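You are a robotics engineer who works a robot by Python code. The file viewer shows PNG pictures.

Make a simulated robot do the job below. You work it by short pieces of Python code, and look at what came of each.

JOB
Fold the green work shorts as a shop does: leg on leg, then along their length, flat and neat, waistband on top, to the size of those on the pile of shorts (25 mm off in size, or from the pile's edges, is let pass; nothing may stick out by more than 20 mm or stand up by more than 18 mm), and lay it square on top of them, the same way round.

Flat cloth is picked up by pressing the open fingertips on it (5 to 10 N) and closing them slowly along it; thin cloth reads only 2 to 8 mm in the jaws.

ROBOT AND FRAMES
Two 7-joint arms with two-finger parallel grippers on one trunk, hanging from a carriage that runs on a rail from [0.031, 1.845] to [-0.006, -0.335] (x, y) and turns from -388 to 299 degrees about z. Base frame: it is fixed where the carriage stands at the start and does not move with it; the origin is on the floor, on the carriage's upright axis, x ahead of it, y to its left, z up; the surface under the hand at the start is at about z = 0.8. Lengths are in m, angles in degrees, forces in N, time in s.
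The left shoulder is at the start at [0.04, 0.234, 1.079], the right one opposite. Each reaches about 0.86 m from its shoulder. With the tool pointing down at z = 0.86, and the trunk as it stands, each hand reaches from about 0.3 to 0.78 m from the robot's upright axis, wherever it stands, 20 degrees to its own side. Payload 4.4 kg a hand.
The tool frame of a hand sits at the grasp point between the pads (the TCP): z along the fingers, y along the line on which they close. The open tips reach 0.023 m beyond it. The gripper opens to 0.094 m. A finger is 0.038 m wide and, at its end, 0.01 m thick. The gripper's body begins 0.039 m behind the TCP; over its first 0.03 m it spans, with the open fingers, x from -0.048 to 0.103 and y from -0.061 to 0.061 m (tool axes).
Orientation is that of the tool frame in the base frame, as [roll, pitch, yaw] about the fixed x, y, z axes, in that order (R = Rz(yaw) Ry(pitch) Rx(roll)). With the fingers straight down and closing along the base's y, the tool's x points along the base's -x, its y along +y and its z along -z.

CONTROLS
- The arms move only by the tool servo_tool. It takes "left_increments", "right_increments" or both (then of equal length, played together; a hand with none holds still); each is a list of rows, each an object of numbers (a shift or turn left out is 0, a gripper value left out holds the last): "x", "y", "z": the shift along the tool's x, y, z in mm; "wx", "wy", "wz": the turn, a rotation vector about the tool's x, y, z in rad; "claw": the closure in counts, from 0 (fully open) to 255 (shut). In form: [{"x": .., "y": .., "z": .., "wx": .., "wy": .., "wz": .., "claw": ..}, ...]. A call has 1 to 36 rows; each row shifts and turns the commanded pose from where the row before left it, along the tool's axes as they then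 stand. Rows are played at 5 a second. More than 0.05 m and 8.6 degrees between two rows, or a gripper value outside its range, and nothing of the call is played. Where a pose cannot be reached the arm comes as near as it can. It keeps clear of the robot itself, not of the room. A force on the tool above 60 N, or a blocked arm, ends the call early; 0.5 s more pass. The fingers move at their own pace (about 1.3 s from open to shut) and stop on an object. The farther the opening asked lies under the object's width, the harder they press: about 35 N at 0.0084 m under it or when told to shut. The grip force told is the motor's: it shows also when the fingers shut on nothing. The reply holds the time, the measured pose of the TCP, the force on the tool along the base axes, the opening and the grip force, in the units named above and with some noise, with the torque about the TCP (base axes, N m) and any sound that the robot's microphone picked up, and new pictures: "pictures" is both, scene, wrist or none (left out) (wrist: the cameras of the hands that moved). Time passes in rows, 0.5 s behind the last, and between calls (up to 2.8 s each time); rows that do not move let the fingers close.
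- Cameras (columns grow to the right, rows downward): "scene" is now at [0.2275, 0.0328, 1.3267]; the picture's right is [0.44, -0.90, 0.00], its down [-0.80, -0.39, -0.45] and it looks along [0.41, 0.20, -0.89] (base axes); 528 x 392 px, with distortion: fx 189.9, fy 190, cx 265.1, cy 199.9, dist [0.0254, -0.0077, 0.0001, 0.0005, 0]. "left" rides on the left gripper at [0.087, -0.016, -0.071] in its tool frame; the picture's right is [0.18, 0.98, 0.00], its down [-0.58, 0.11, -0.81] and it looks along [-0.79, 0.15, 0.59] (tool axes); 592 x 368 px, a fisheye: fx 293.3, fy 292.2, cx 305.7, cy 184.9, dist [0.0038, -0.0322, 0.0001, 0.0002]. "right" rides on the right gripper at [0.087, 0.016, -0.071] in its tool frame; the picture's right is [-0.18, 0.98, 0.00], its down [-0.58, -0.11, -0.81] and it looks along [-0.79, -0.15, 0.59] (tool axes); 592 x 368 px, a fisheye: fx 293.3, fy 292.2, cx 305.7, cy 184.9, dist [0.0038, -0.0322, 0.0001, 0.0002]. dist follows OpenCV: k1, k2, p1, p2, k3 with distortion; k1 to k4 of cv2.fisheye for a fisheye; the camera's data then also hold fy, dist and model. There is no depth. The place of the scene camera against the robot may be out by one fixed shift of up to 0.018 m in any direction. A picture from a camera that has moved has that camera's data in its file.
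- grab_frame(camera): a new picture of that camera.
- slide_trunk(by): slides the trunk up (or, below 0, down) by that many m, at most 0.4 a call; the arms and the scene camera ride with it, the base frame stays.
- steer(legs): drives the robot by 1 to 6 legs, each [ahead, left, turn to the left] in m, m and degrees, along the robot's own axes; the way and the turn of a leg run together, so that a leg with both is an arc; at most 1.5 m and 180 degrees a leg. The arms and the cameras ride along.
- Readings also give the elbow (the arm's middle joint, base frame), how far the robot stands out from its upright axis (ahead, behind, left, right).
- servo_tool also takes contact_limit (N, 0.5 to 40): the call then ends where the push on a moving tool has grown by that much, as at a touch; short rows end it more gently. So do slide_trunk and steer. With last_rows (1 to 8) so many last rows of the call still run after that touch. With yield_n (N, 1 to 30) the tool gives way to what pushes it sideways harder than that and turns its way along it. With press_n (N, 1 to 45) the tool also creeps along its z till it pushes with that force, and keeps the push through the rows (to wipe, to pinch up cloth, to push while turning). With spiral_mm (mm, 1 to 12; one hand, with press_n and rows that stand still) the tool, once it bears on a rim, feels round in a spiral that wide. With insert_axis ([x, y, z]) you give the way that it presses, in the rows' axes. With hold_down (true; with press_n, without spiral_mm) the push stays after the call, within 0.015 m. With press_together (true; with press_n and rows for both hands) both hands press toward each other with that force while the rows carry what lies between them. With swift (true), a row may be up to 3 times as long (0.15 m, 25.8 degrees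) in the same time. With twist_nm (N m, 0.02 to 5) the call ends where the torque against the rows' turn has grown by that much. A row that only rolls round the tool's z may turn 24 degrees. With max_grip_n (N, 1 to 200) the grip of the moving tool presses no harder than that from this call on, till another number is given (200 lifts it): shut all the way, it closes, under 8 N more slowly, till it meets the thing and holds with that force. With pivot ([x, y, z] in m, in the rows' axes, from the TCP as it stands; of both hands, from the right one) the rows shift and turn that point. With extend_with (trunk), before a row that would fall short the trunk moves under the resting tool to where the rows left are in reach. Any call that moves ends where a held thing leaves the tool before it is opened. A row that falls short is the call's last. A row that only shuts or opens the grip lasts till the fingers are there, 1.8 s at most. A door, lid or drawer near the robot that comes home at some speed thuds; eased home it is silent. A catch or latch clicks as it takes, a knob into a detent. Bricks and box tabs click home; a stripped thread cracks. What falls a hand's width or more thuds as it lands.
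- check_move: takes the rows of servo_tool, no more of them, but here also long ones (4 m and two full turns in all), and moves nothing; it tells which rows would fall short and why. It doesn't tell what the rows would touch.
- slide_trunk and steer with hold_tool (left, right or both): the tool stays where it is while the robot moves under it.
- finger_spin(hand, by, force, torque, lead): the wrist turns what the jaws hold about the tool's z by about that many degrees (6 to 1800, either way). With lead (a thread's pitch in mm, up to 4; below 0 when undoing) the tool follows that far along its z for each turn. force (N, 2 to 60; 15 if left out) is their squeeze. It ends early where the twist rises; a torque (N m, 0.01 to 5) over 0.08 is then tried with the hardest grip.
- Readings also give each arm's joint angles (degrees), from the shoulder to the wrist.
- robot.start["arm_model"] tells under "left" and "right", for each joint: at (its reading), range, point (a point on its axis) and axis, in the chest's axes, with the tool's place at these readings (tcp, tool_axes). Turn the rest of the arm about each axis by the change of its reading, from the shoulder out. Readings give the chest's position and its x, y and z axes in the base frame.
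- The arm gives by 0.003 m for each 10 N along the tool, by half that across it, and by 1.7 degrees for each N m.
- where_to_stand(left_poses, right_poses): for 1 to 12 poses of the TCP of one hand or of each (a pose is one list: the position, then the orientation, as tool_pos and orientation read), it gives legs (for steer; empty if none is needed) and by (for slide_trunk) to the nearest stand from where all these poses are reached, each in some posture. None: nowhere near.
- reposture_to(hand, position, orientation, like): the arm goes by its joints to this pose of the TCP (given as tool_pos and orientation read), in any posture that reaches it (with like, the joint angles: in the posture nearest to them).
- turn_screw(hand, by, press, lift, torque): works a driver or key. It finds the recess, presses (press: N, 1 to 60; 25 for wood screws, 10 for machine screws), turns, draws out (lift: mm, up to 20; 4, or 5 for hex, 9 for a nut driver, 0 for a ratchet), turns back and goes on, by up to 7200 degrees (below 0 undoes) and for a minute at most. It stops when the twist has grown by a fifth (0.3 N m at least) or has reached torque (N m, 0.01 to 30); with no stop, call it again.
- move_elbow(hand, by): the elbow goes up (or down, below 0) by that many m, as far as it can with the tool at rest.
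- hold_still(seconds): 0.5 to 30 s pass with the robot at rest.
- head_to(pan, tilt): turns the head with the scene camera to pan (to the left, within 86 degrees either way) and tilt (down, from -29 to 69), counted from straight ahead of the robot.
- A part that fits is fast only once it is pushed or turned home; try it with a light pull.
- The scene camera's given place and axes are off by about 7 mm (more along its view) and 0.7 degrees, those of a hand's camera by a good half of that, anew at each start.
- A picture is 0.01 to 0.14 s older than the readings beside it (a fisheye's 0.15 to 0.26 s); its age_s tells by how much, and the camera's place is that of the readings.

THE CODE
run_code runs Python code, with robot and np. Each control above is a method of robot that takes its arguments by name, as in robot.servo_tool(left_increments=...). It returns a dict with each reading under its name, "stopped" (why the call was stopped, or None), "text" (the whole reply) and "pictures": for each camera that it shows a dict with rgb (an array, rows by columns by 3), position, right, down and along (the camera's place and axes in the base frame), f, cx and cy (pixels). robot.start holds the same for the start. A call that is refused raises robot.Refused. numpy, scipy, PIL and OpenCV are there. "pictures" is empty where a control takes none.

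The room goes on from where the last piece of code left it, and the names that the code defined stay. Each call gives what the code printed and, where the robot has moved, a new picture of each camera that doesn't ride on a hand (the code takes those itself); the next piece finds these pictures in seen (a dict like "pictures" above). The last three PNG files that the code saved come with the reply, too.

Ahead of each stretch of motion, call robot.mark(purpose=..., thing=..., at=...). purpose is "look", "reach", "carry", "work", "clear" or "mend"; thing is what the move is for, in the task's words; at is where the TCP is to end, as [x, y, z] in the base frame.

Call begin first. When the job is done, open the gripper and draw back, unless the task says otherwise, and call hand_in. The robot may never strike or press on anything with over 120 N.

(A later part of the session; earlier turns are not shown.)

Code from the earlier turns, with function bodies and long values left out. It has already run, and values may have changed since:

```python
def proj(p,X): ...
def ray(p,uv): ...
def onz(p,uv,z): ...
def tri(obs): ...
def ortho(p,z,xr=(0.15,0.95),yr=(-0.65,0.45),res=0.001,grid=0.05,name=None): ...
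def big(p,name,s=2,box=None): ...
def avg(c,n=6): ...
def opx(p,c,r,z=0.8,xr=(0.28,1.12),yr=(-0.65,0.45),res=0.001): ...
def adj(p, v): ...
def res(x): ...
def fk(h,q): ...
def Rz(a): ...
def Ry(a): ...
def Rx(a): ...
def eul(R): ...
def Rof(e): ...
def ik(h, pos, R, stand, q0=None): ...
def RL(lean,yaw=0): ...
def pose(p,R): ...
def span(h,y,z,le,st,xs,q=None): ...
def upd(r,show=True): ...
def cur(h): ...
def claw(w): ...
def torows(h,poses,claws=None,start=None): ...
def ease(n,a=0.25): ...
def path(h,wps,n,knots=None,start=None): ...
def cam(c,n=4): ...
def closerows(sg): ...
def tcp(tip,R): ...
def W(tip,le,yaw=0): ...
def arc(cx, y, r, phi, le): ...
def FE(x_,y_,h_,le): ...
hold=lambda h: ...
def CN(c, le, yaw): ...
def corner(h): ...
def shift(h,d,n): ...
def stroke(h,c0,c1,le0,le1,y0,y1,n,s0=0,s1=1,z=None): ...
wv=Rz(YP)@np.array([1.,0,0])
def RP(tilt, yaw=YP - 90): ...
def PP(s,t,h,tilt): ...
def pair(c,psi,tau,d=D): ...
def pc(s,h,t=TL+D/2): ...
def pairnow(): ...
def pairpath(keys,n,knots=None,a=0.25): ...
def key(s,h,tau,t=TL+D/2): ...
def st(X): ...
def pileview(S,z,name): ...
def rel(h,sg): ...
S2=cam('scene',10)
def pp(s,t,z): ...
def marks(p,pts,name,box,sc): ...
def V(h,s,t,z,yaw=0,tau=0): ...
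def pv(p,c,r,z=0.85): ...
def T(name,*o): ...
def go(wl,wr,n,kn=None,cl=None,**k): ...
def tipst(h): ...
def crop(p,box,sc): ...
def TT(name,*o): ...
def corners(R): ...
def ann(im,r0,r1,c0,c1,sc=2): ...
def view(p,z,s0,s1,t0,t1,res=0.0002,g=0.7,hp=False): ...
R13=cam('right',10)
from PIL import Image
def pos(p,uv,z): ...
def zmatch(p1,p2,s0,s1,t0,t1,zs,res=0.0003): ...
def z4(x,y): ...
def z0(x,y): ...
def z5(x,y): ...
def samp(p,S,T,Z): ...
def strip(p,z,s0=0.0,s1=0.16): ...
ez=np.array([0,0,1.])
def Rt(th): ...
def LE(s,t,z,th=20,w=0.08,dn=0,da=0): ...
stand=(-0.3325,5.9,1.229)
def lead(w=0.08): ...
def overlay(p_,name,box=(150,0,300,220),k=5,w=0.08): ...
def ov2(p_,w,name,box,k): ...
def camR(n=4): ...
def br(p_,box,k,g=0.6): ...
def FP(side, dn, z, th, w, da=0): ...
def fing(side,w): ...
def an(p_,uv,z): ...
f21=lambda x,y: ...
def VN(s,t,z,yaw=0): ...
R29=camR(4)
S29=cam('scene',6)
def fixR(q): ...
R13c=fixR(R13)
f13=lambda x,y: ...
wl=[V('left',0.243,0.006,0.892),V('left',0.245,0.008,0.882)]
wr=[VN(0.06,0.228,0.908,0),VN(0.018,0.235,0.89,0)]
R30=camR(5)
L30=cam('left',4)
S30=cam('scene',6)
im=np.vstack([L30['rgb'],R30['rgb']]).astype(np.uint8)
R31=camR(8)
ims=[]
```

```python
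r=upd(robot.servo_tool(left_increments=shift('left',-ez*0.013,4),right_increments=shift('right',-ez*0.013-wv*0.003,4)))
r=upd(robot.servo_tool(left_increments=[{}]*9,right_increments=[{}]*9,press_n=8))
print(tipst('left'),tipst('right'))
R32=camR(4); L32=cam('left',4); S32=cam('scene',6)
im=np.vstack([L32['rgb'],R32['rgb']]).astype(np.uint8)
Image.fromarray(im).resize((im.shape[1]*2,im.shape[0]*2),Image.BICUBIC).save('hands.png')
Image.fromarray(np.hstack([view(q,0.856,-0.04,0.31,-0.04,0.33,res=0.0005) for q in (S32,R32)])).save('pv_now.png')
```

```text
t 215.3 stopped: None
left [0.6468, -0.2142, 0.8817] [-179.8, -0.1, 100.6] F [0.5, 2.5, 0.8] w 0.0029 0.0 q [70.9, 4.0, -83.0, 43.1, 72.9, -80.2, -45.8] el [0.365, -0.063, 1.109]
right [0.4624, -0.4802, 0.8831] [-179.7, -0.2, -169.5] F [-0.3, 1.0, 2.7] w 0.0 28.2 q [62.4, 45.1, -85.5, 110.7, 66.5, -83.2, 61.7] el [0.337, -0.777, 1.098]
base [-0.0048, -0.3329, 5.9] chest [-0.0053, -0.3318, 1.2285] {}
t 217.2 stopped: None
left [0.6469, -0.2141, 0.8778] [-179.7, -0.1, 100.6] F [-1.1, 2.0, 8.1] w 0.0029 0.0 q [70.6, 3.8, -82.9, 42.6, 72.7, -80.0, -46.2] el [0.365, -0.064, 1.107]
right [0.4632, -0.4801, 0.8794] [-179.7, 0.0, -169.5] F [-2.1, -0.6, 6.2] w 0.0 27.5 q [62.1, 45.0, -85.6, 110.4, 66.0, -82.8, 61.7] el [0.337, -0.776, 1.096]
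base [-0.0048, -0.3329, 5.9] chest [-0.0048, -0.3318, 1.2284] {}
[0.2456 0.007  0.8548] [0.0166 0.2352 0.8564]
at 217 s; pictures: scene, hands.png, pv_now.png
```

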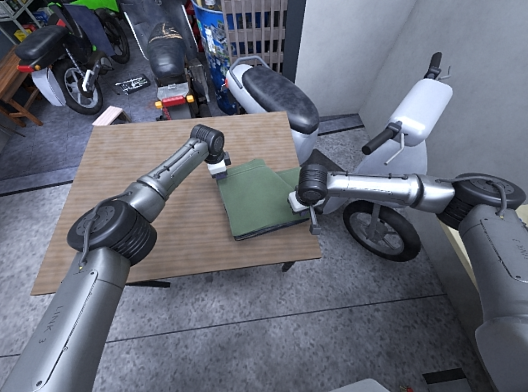

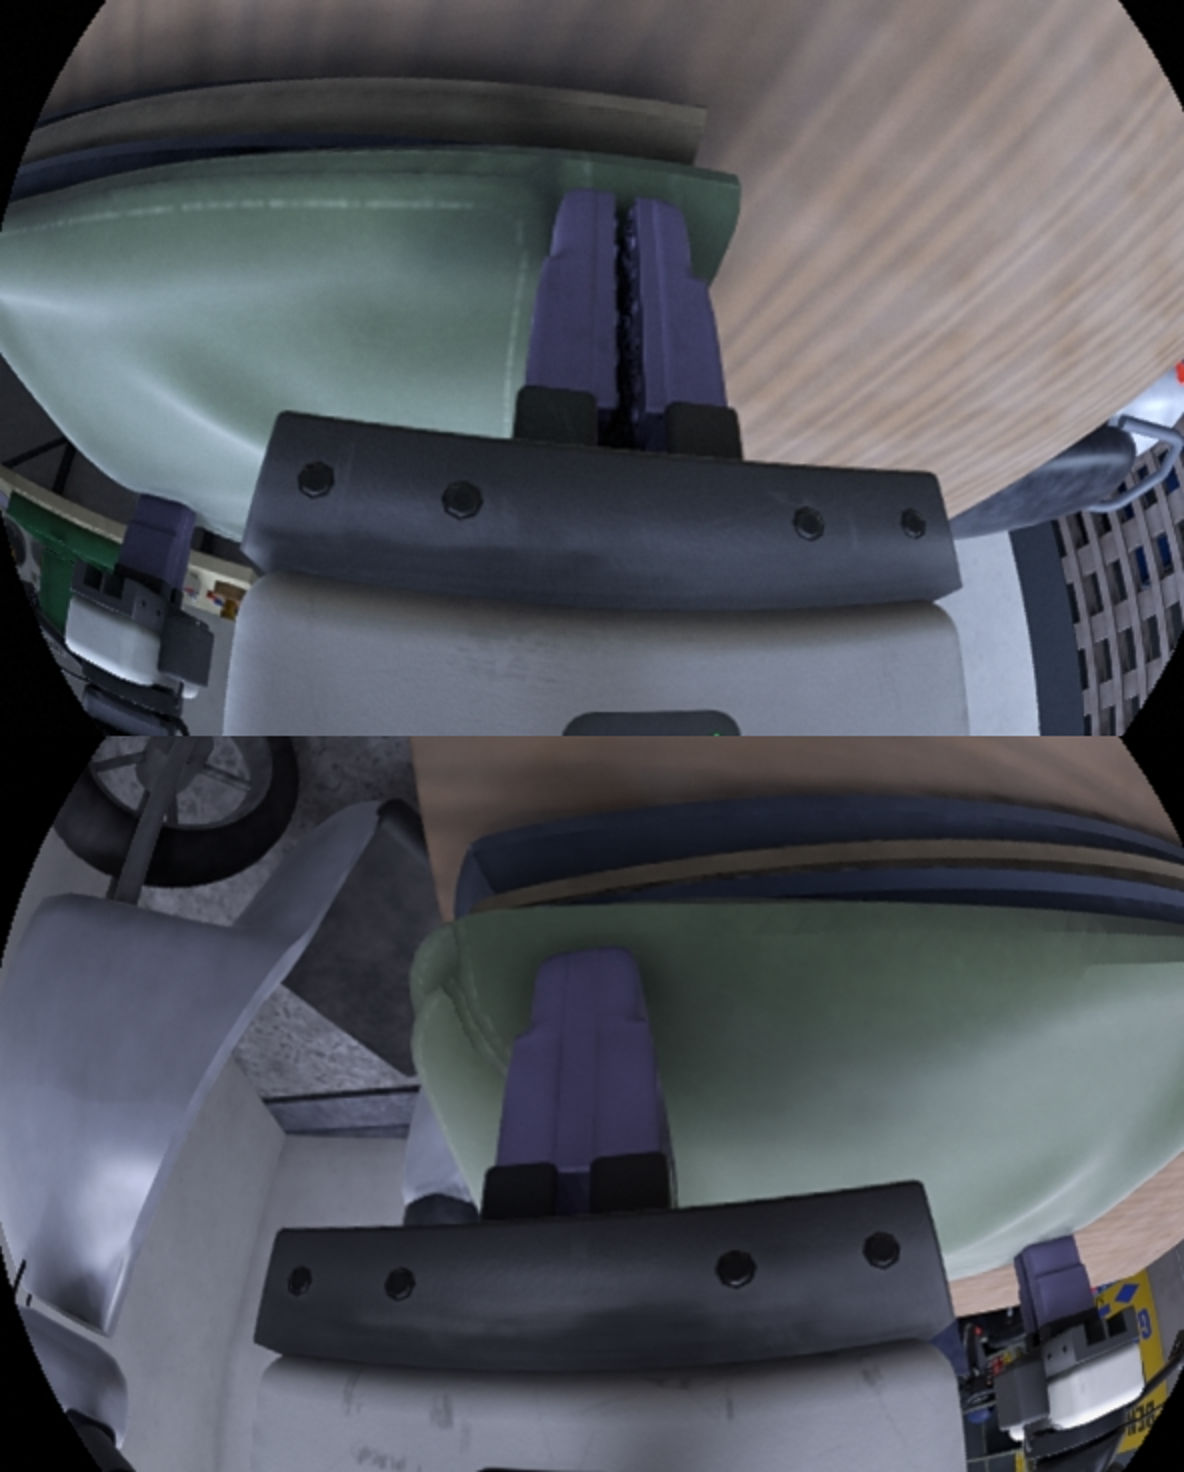

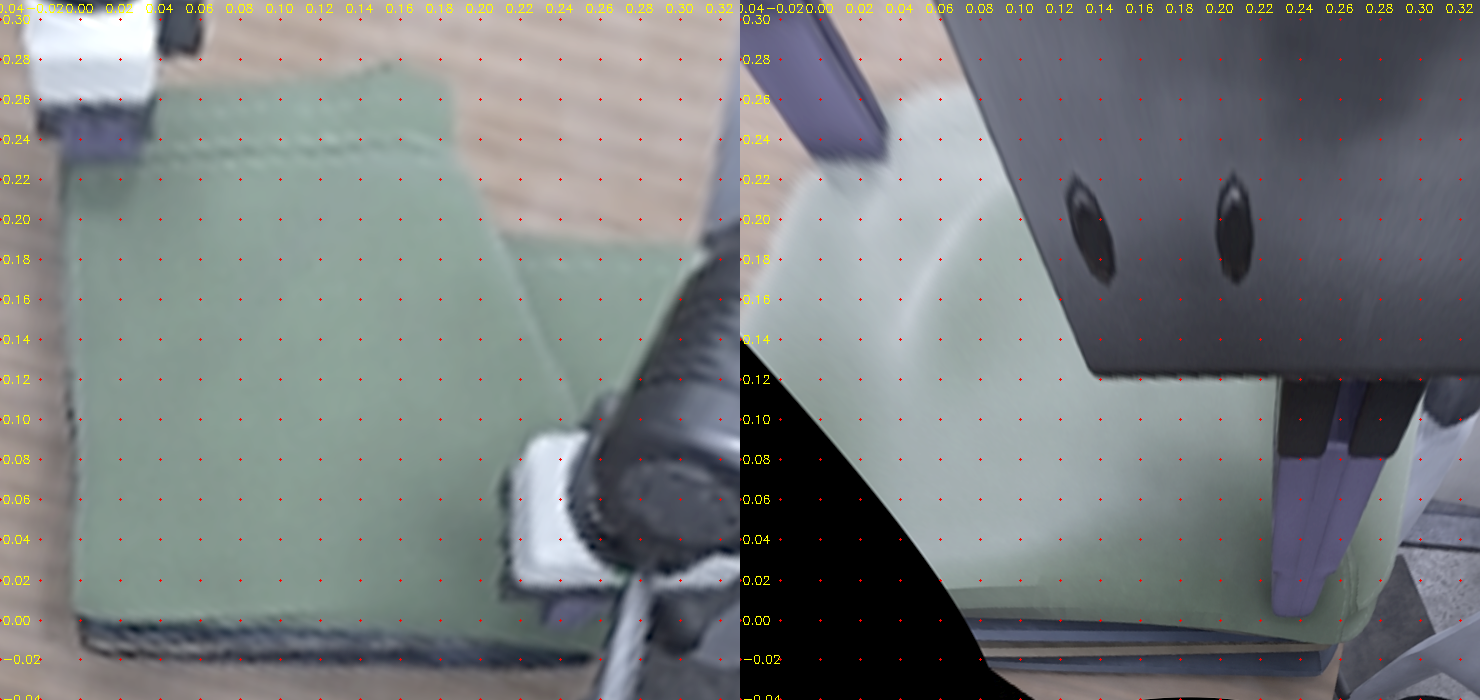

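```python
robot.mark(purpose='work',thing='the green work shorts',at=[float(x) for x in V('left',0.02,0.022,0.857)[0]])
wl=[V('left',0.2455,0.007,0.882),V('left',0.15,0.012,0.905),V('left',0.045,0.02,0.90),V('left',0.021,0.022,0.885)]
wr=[VN(0.0166,0.235,0.882),VN(0.018,0.20,0.893),VN(0.02,0.165,0.892),VN(0.02,0.155,0.885)]
r=go(wl,wr,13,kn=np.array([0,0.17,0.5,0.83,1.0]))
print(tipst('left'),tipst('right'))
R33=camR(5); L33=cam('left',5); S33=cam('scene',6)
im=np.vstack([L33['rgb'],R33['rgb']]).astype(np.uint8)
Image.fromarray(im).resize((im.shape[1]*2,im.shape[0]*2),Image.BICUBIC).save('hands.png')
Image.fromarray(np.hstack([view(q,0.856,-0.04,0.31,-0.04,0.33,res=0.0005) for q in (S33,R33)])).save('pv_now.png')
```

```text
t 220.1 stopped: None
left [0.4277, -0.27, 0.9039] [179.7, -0.4, 100.6] F [0.7, 1.4, 2.3] w 0.0028 0.1 q [65.0, 20.4, -86.7, 104.2, 65.6, -90.7, -2.2] el [0.327, 0.04, 1.077]
right [0.452, -0.4007, 0.905] [179.8, 0.0, -169.5] F [-1.0, -1.5, 0.8] w 0.0 27.2 q [63.9, 34.7, -84.3, 110.1, 66.8, -88.4, 70.1] el [0.37, -0.717, 1.088]
base [-0.0048, -0.3329, 5.9] chest [-0.0053, -0.3319, 1.2281] {}
[0.0201 0.0219 0.8809] [0.0201 0.1549 0.882 ]
at 220 s; pictures: scene, hands.png, pv_now.png
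```

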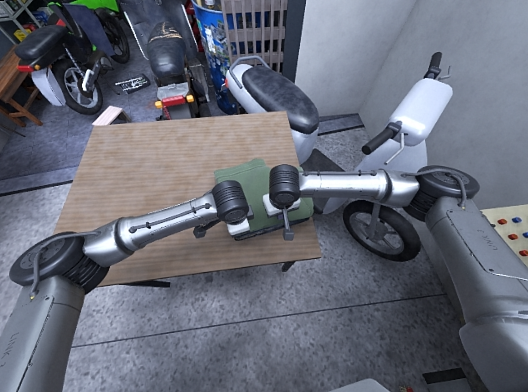

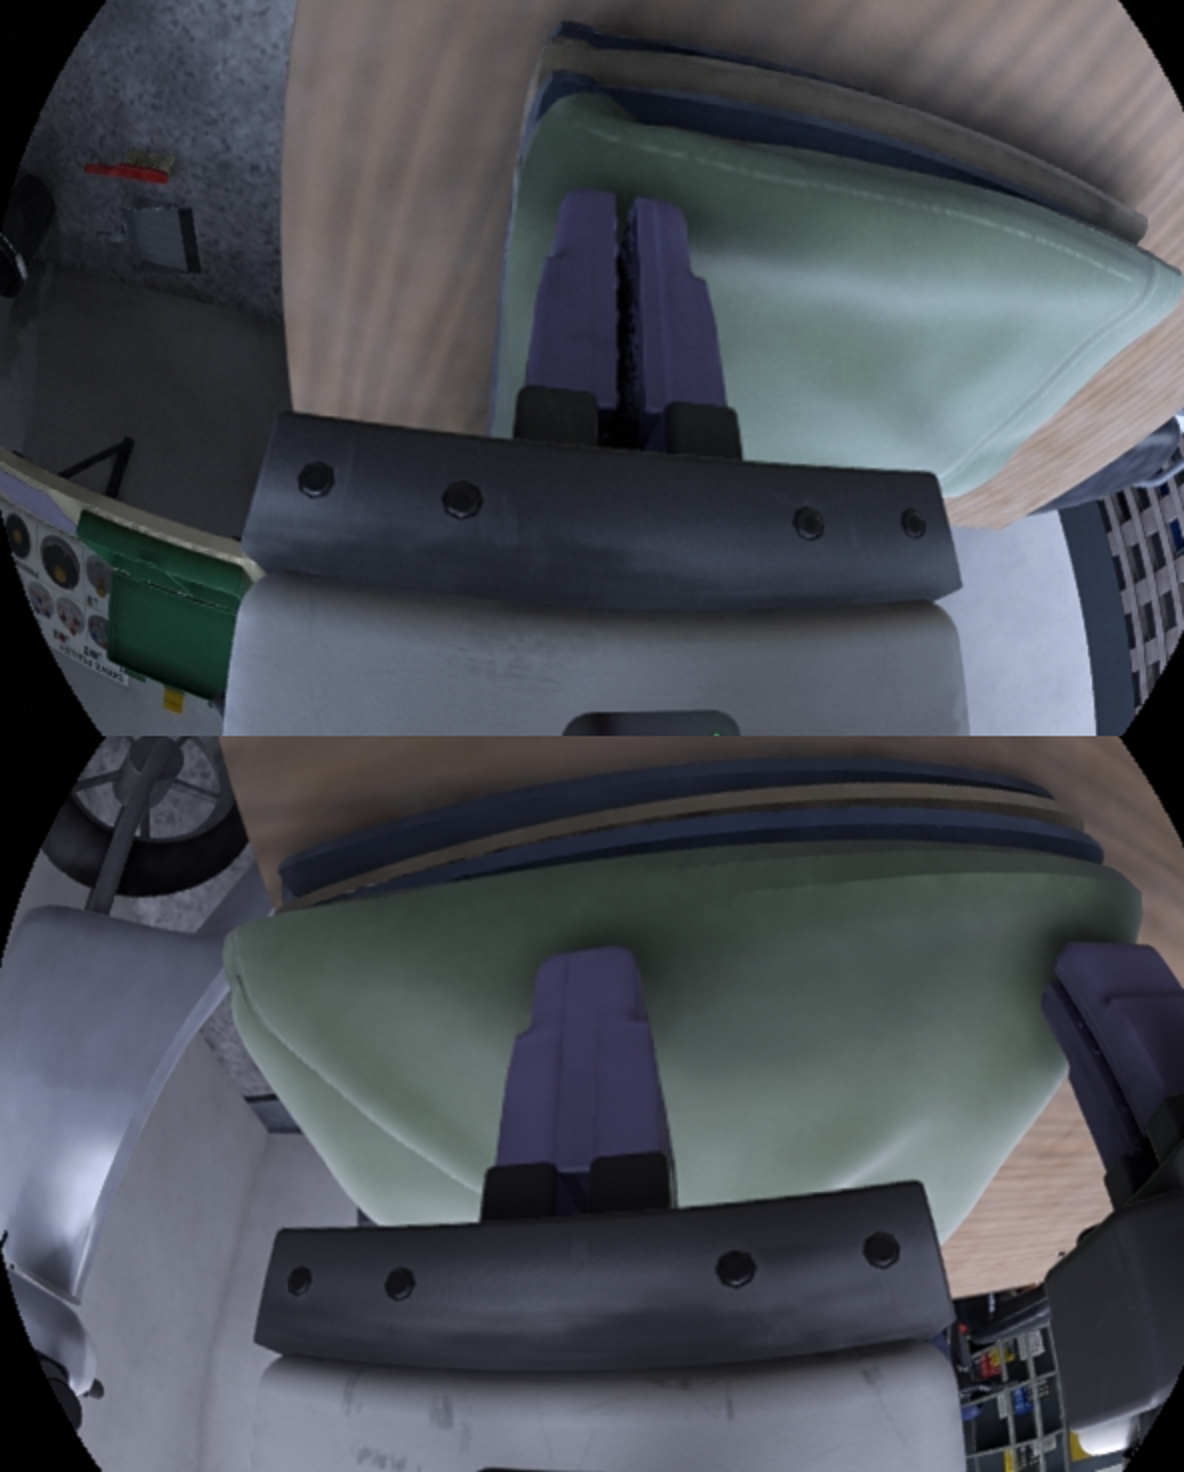

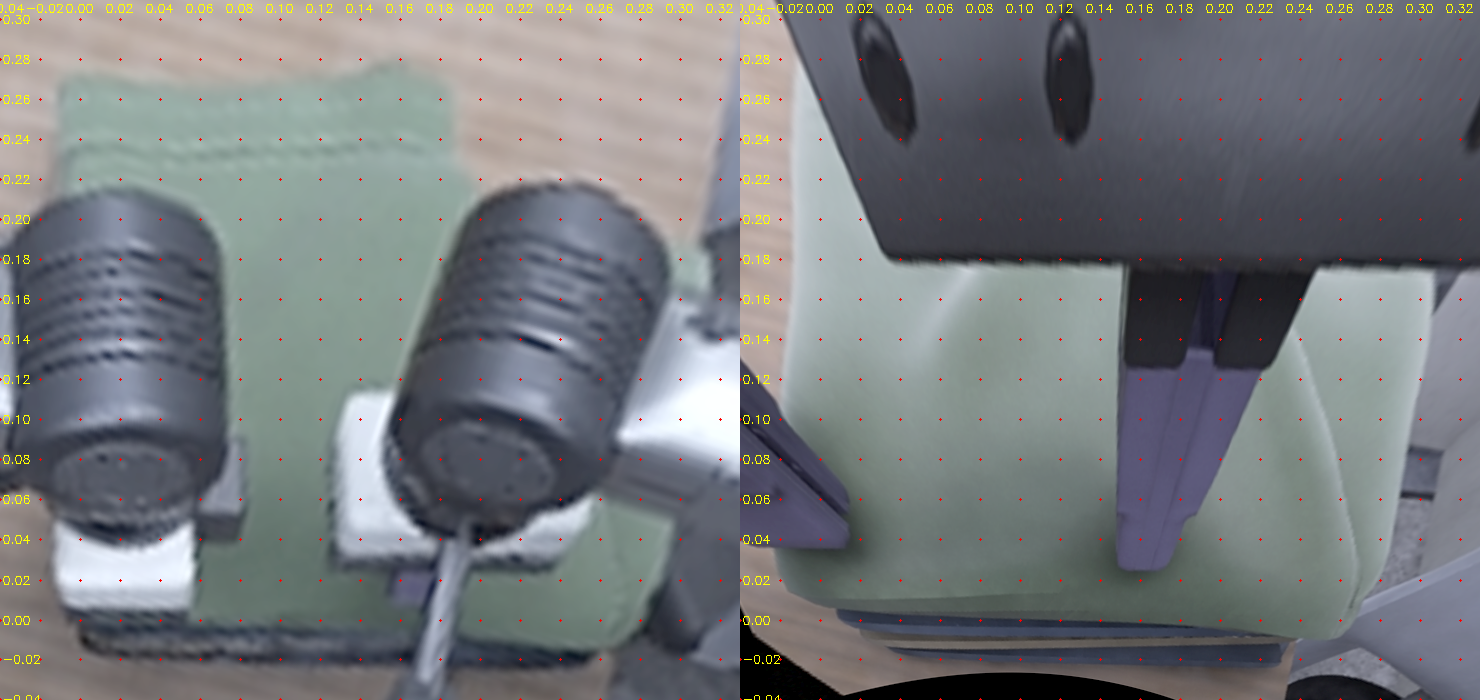

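```python
r=upd(robot.servo_tool(left_increments=shift('left',-ez*0.020,6),right_increments=shift('right',-ez*0.021-wv*0.002,6)))
r=upd(robot.servo_tool(left_increments=[{}]*9,right_increments=[{}]*9,press_n=8))
print(tipst('left'),tipst('right'))
R34=camR(5); L34=cam('left',5); S34=cam('scene',6)
im=np.vstack([L34['rgb'],R34['rgb']]).astype(np.uint8)
Image.fromarray(im).resize((im.shape[1]*2,im.shape[0]*2),Image.BICUBIC).save('hands.png')
```

```text
t 221.8 stopped: None
left [0.4282, -0.2699, 0.8846] [179.7, -0.4, 100.6] F [1.1, 1.6, 3.4] w 0.0029 0.6 q [63.5, 20.2, -87.6, 102.6, 63.9, -89.1, -3.1] el [0.323, 0.038, 1.068]
right [0.4499, -0.4009, 0.8861] [179.8, 0.0, -169.4] F [-0.7, -2.7, 4.6] w 0.0 27.1 q [62.2, 34.4, -85.1, 109.0, 64.9, -86.8, 69.6] el [0.366, -0.716, 1.078]
base [-0.0048, -0.3329, 5.9] chest [-0.0051, -0.332, 1.2282] {}
t 223.8 stopped: None
left [0.4286, -0.2701, 0.8829] [179.8, -0.3, 100.6] F [0.5, 0.8, 7.2] w 0.0029 0.4 q [63.3, 20.2, -87.7, 102.4, 63.8, -88.9, -3.3] el [0.323, 0.038, 1.067]
right [0.4502, -0.4012, 0.8848] [179.8, 0.0, -169.4] F [-3.5, -2.4, 8.5] w 0.0 27.3 q [62.0, 34.4, -85.1, 108.9, 64.7, -86.7, 69.5] el [0.366, -0.716, 1.078]
base [-0.0048, -0.3329, 5.9] chest [-0.005, -0.3321, 1.2282] {}
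[0.021  0.0222 0.8599] [0.0182 0.155  0.8618]
at 224 s; pictures: scene, hands.png
```

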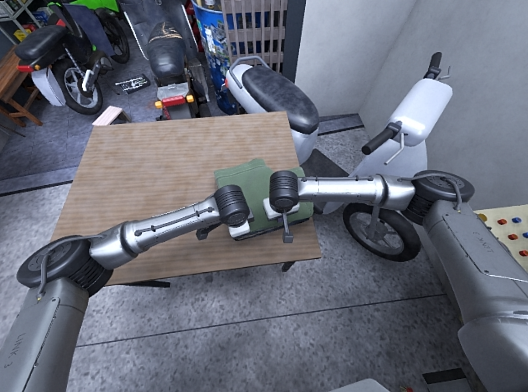

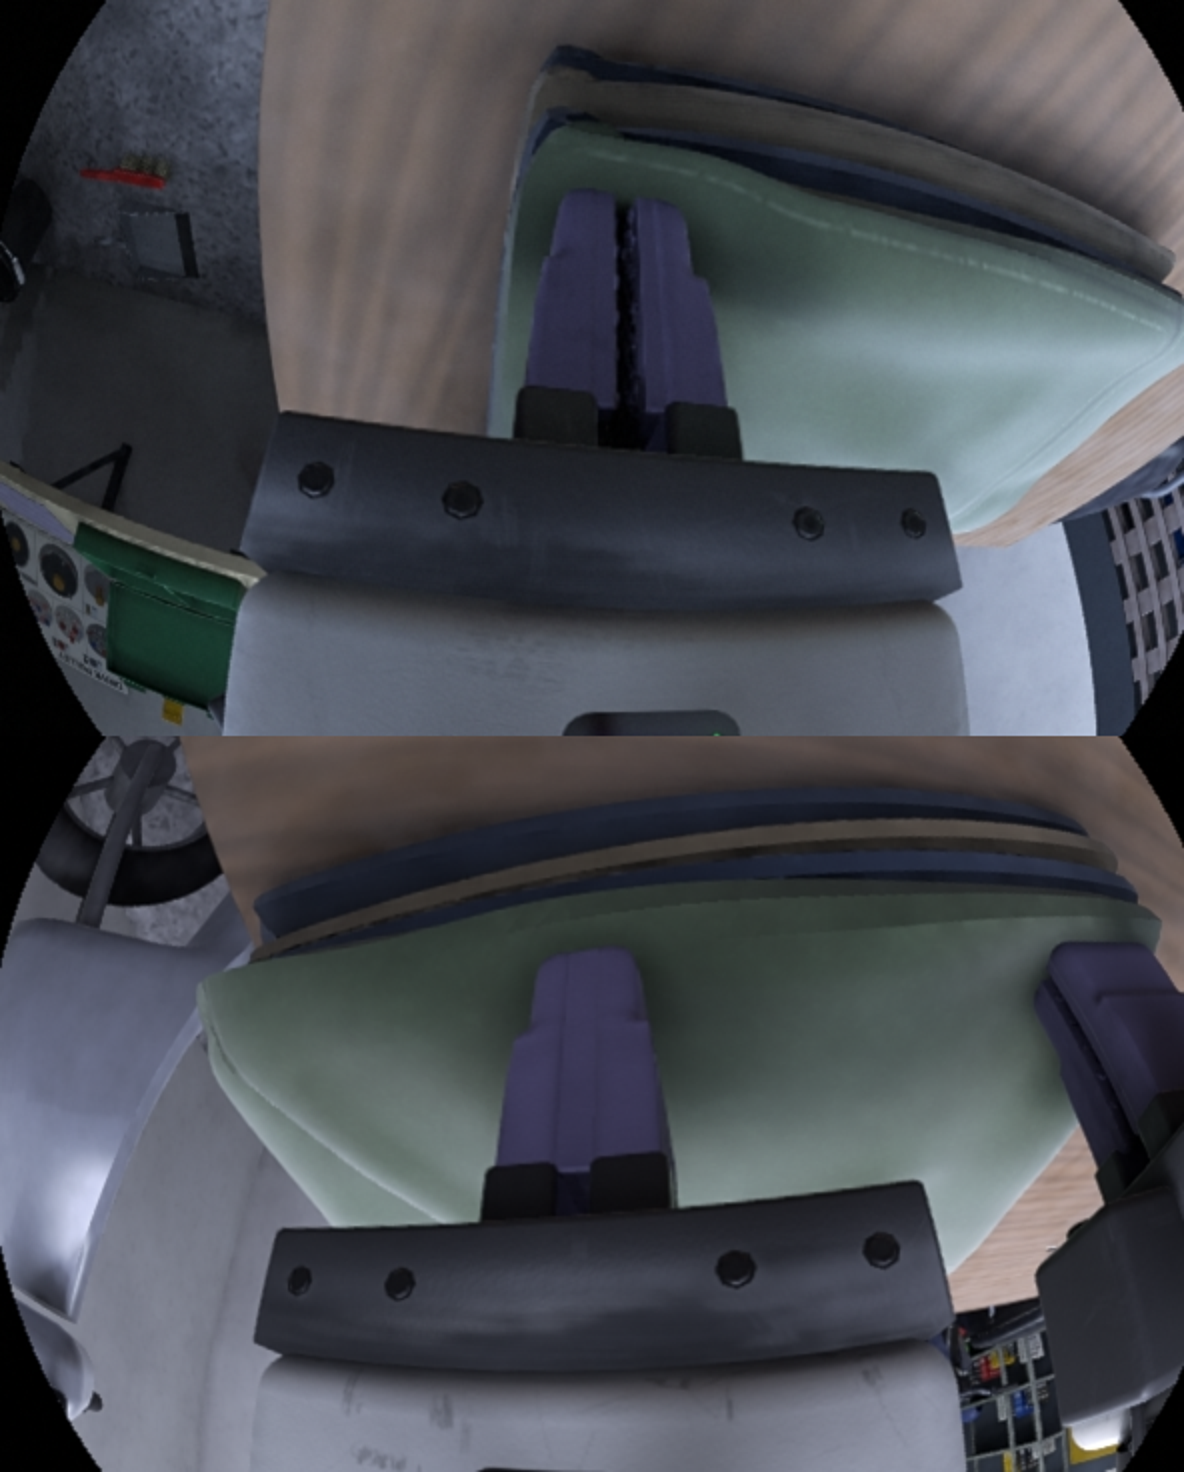

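```python
robot.mark(purpose='clear',thing='the green work shorts',at=[float(x) for x in V('left',0.06,-0.03,0.905)[0]])
wl=[V('left',0.021,0.021,0.885),V('left',0.035,0.0,0.90),V('left',0.06,-0.03,0.905)]
wr=[VN(0.018,0.156,0.887),VN(0.01,0.18,0.902),VN(0.0,0.21,0.91)]
r=go(wl,wr,8,kn=np.array([0,0.3,0.62,1.0]))
print(tipst('left'),tipst('right'))
R35=camR(10); L35=cam('left',10); S35=cam('scene',10)
im=np.vstack([L35['rgb'],R35['rgb']]).astype(np.uint8)
Image.fromarray(im).resize((im.shape[1]*2,im.shape[0]*2),Image.BICUBIC).save('hands.png')
Image.fromarray(np.hstack([view(q,0.862,-0.04,0.31,-0.04,0.33,res=0.0006) for q in (S35,R35,L35)])).save('pv_now.png')
```

```text
t 225.9 stopped: None
left [0.4571, -0.2106, 0.9256] [180.0, 0.1, 100.1] F [-0.5, 1.8, 0.9] w 0.0028 0.1 q [67.0, 27.6, -83.6, 103.9, 69.2, -90.3, -10.8] el [0.314, 0.084, 1.096]
right [0.4418, -0.4581, 0.93] [-179.8, -0.2, -169.5] F [-3.0, -1.1, -0.5] w 0.0 27.7 q [64.3, 43.9, -81.8, 117.2, 69.2, -89.8, 67.5] el [0.346, -0.77, 1.106]
base [-0.0048, -0.3329, 5.9] chest [-0.0053, -0.3319, 1.2281] {}
[ 0.0598 -0.031   0.9026] [-0.0005  0.2096  0.907 ]
at 226 s; pictures: scene, hands.png, pv_now.png
```

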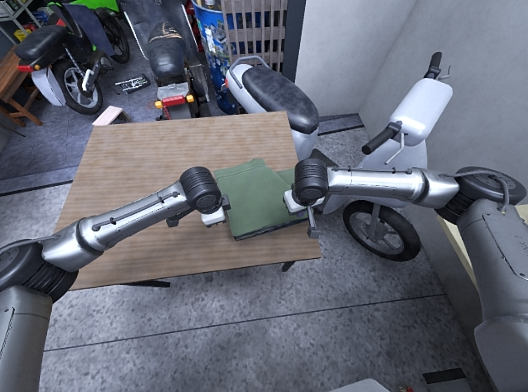

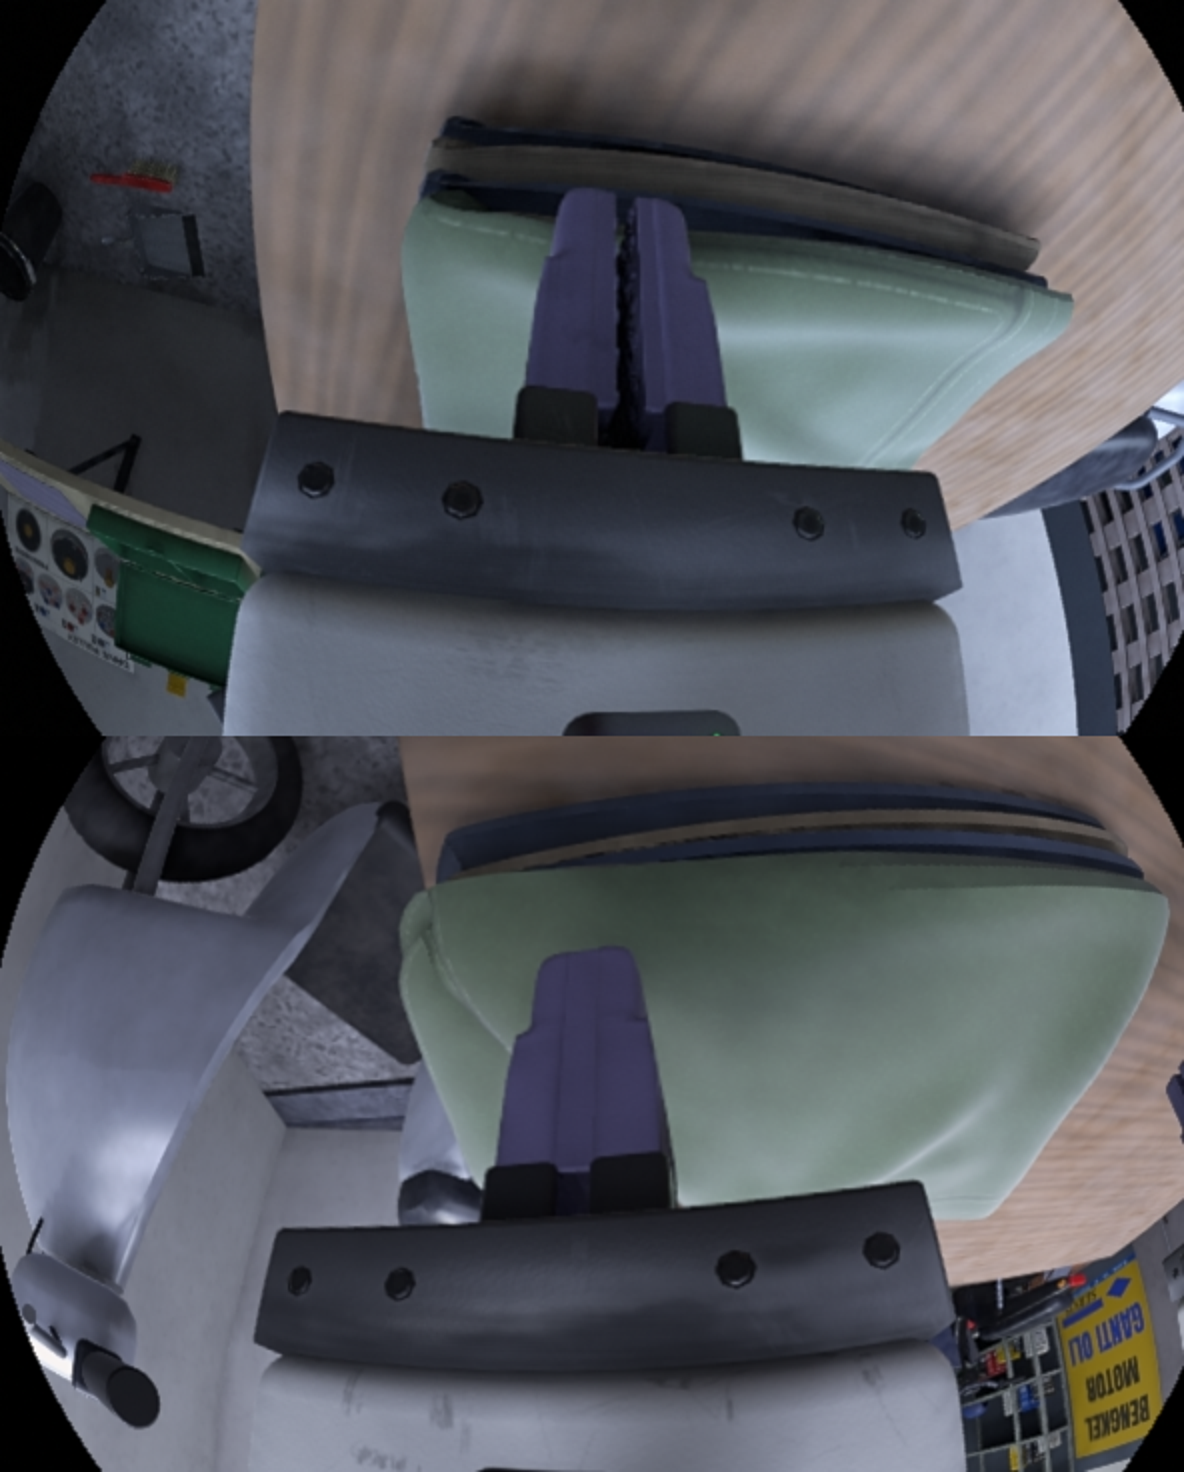

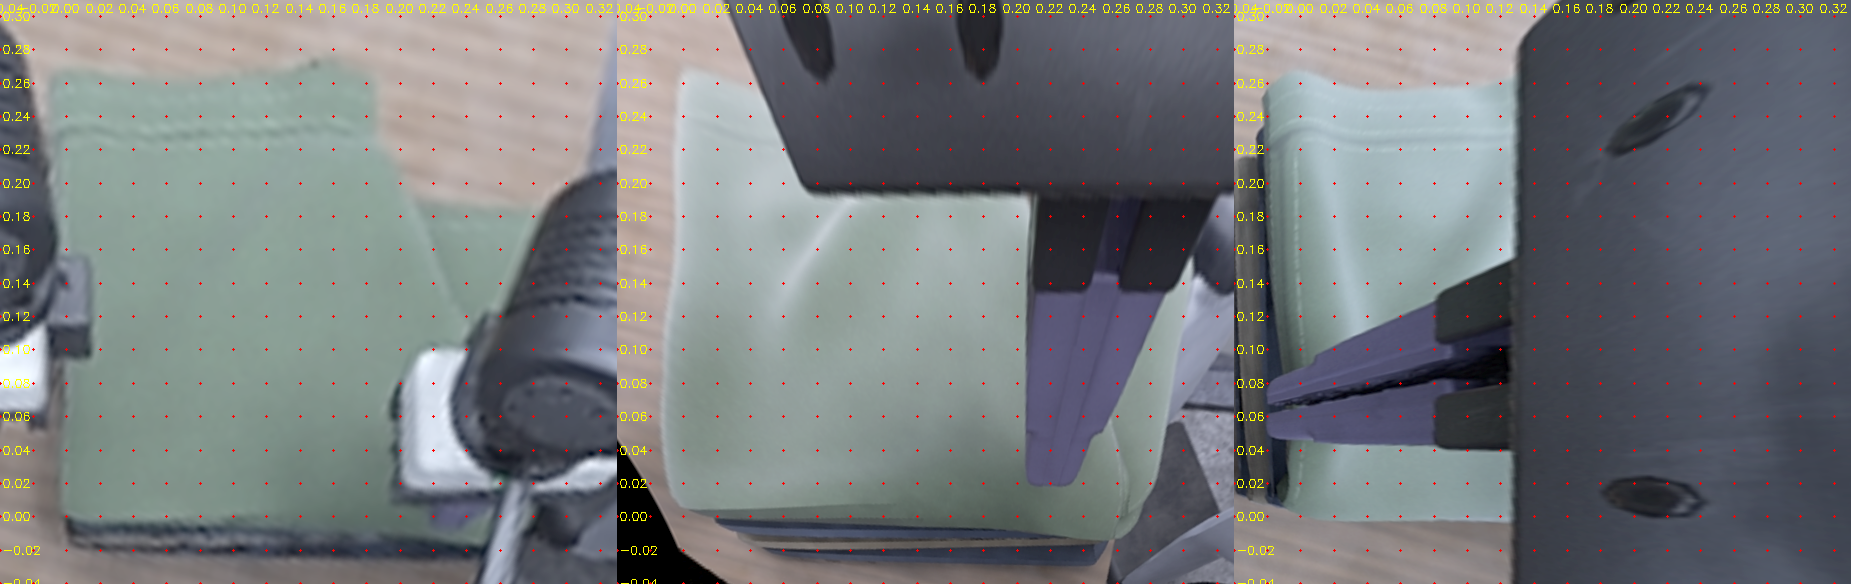

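```python
ims=[]
for z in (0.862,0.872):
    for q in (L33,L35,L30):
        ims.append(view(q,z,-0.01,0.28,-0.03,0.035,res=0.00025,hp=True))
Image.fromarray(np.hstack(ims)).save('cmp.png')
print([np.round(st(np.array(q['position'])),3) for q in (L33,L35,L30)])
```

```text
[array([[ 0.003, -0.064,  0.976]]), array([[ 0.044, -0.118,  0.997]]), array([[ 0.227, -0.079,  0.976]])]
at 226 s; pictures: cmp.png
```

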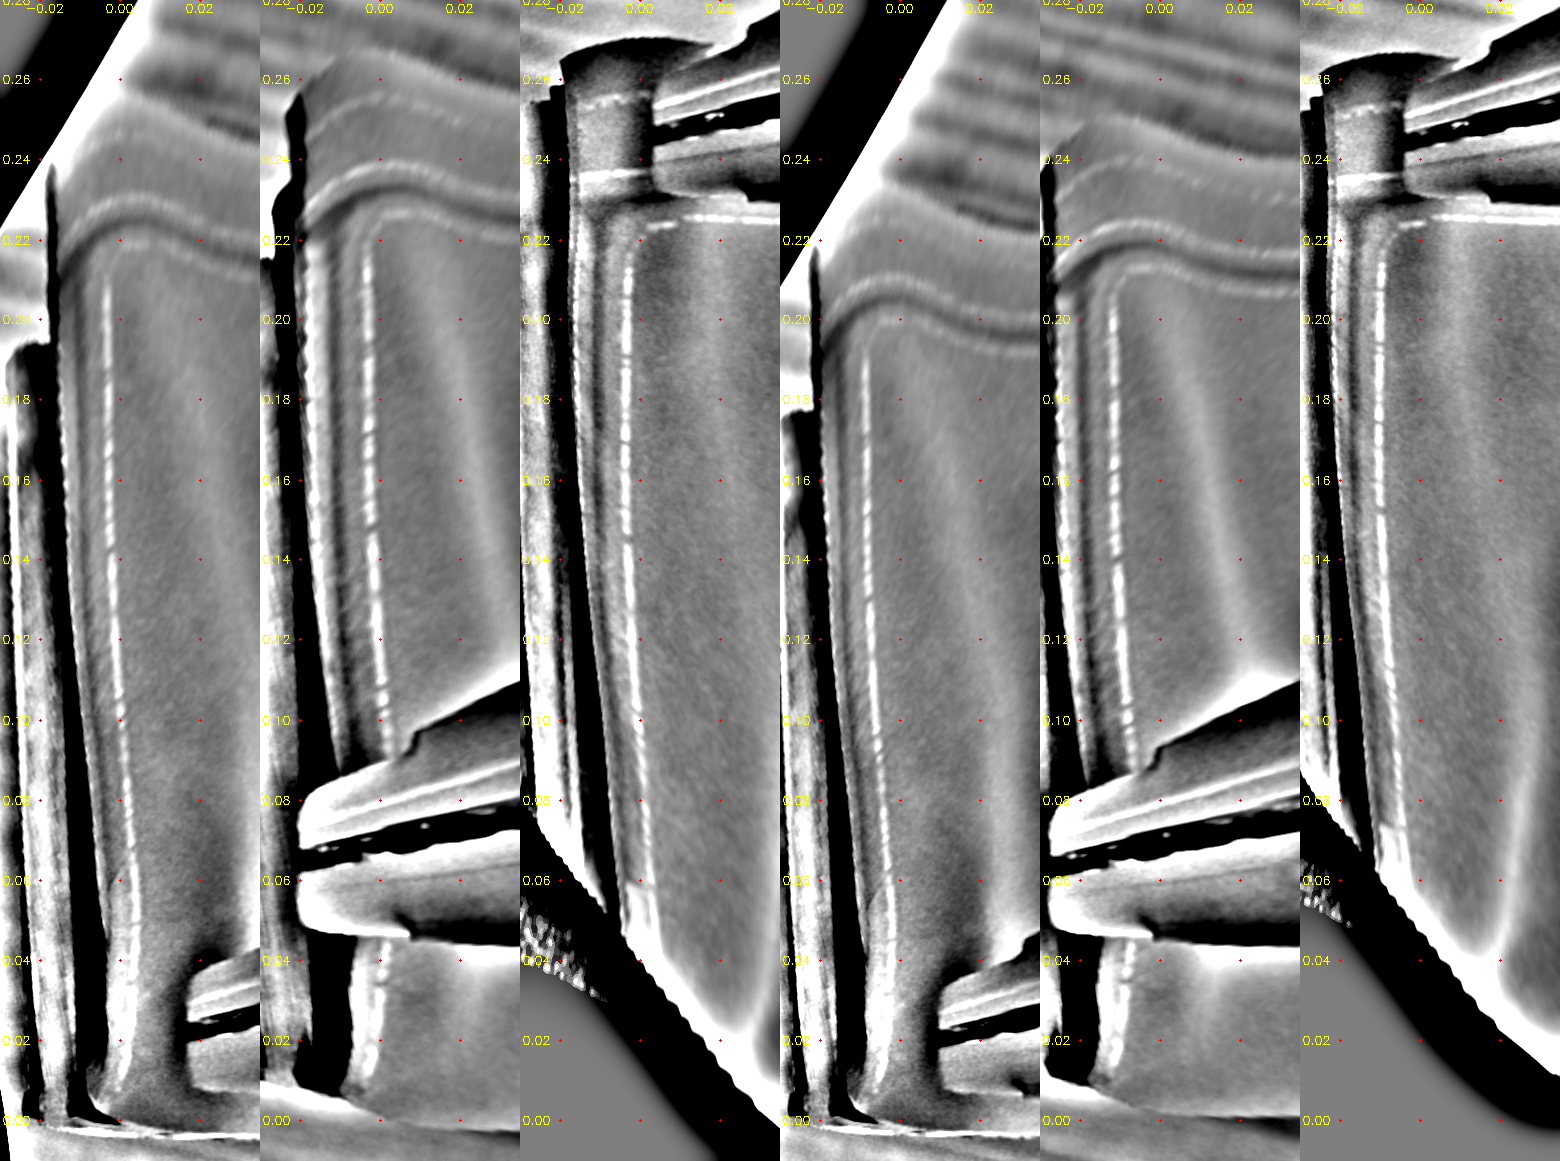

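```python
robot.mark(purpose='clear',thing='the green work shorts',at=[float(x) for x in VN(0.06,0.295,0.935,8)[0]])
wl=[V('left',0.065,-0.08,0.94),V('left',0.07,-0.13,0.985)]
wr=[VN(0.025,0.255,0.925,4),VN(0.06,0.295,0.935,8)]
n=9;kn_=np.array([0,0.5,1.0])
a=dict(left_increments=torows('left',path('left',wl,n,kn_),[0]*n),right_increments=torows('right',path('right',wr,n,kn_)))
q,e,E=ik('right',*wr[-1],stand,[64.3,43.9,-81.8,117.2,69.2,-89.8,67.5])
c=np.array([0.017*stand[0],stand[0],stand[2]]);J=np.array([Rz(5.9)@j+c for j in fk('right',q)[2]])
seg=np.vstack([np.linspace(J[i],J[i+1],20) for i in range(3,6)]+[np.linspace(J[6],wr[-1][0],20)])
cl_=[np.linalg.norm(seg-np.array(G),axis=1).min() for G in ((0.565,-0.67,1.012),(0.51,-0.72,1.0))];print(cl_)
c_=robot.check_move(**a)['text'];print(c_)
assert c_.startswith('every') and min(cl_)>0.11
r=upd(robot.servo_tool(**a))
R36=camR(10); L36=cam('left',6); S36=cam('scene',10)
im=np.vstack([L36['rgb'],R36['rgb']]).astype(np.uint8)
Image.fromarray(im).resize((im.shape[1]*2,im.shape[0]*2),Image.BICUBIC).save('hands.png')
Image.fromarray(np.hstack([view(q,0.862,0.05,0.30,0.12,0.29,res=0.0003) for q in (S36,R36,R29)])).save('pv_now.png')
```

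```text
[np.float64(0.1470468855543689), np.float64(0.15117011346281578)]
every row is in reach
t 228.1 stopped: None
left [0.4488, -0.1119, 1.008] [179.8, 0.3, 100.5] F [-1.2, 0.9, 0.7] w 0.0935 0.0 q [72.5, 42.2, -77.3, 112.7, 78.2, -95.2, -17.0] el [0.271, 0.163, 1.145]
right [0.5162, -0.5319, 0.9584] [179.7, 0.2, -161.9] F [-3.1, 0.1, -0.3] w 0.0 27.0 q [69.2, 50.4, -79.9, 106.5, 75.8, -87.6, 43.0] el [0.332, -0.803, 1.14]
base [-0.0048, -0.3329, 5.9] chest [-0.0054, -0.3319, 1.2279] {}
at 228 s; pictures: scene, hands.png, pv_now.png
```

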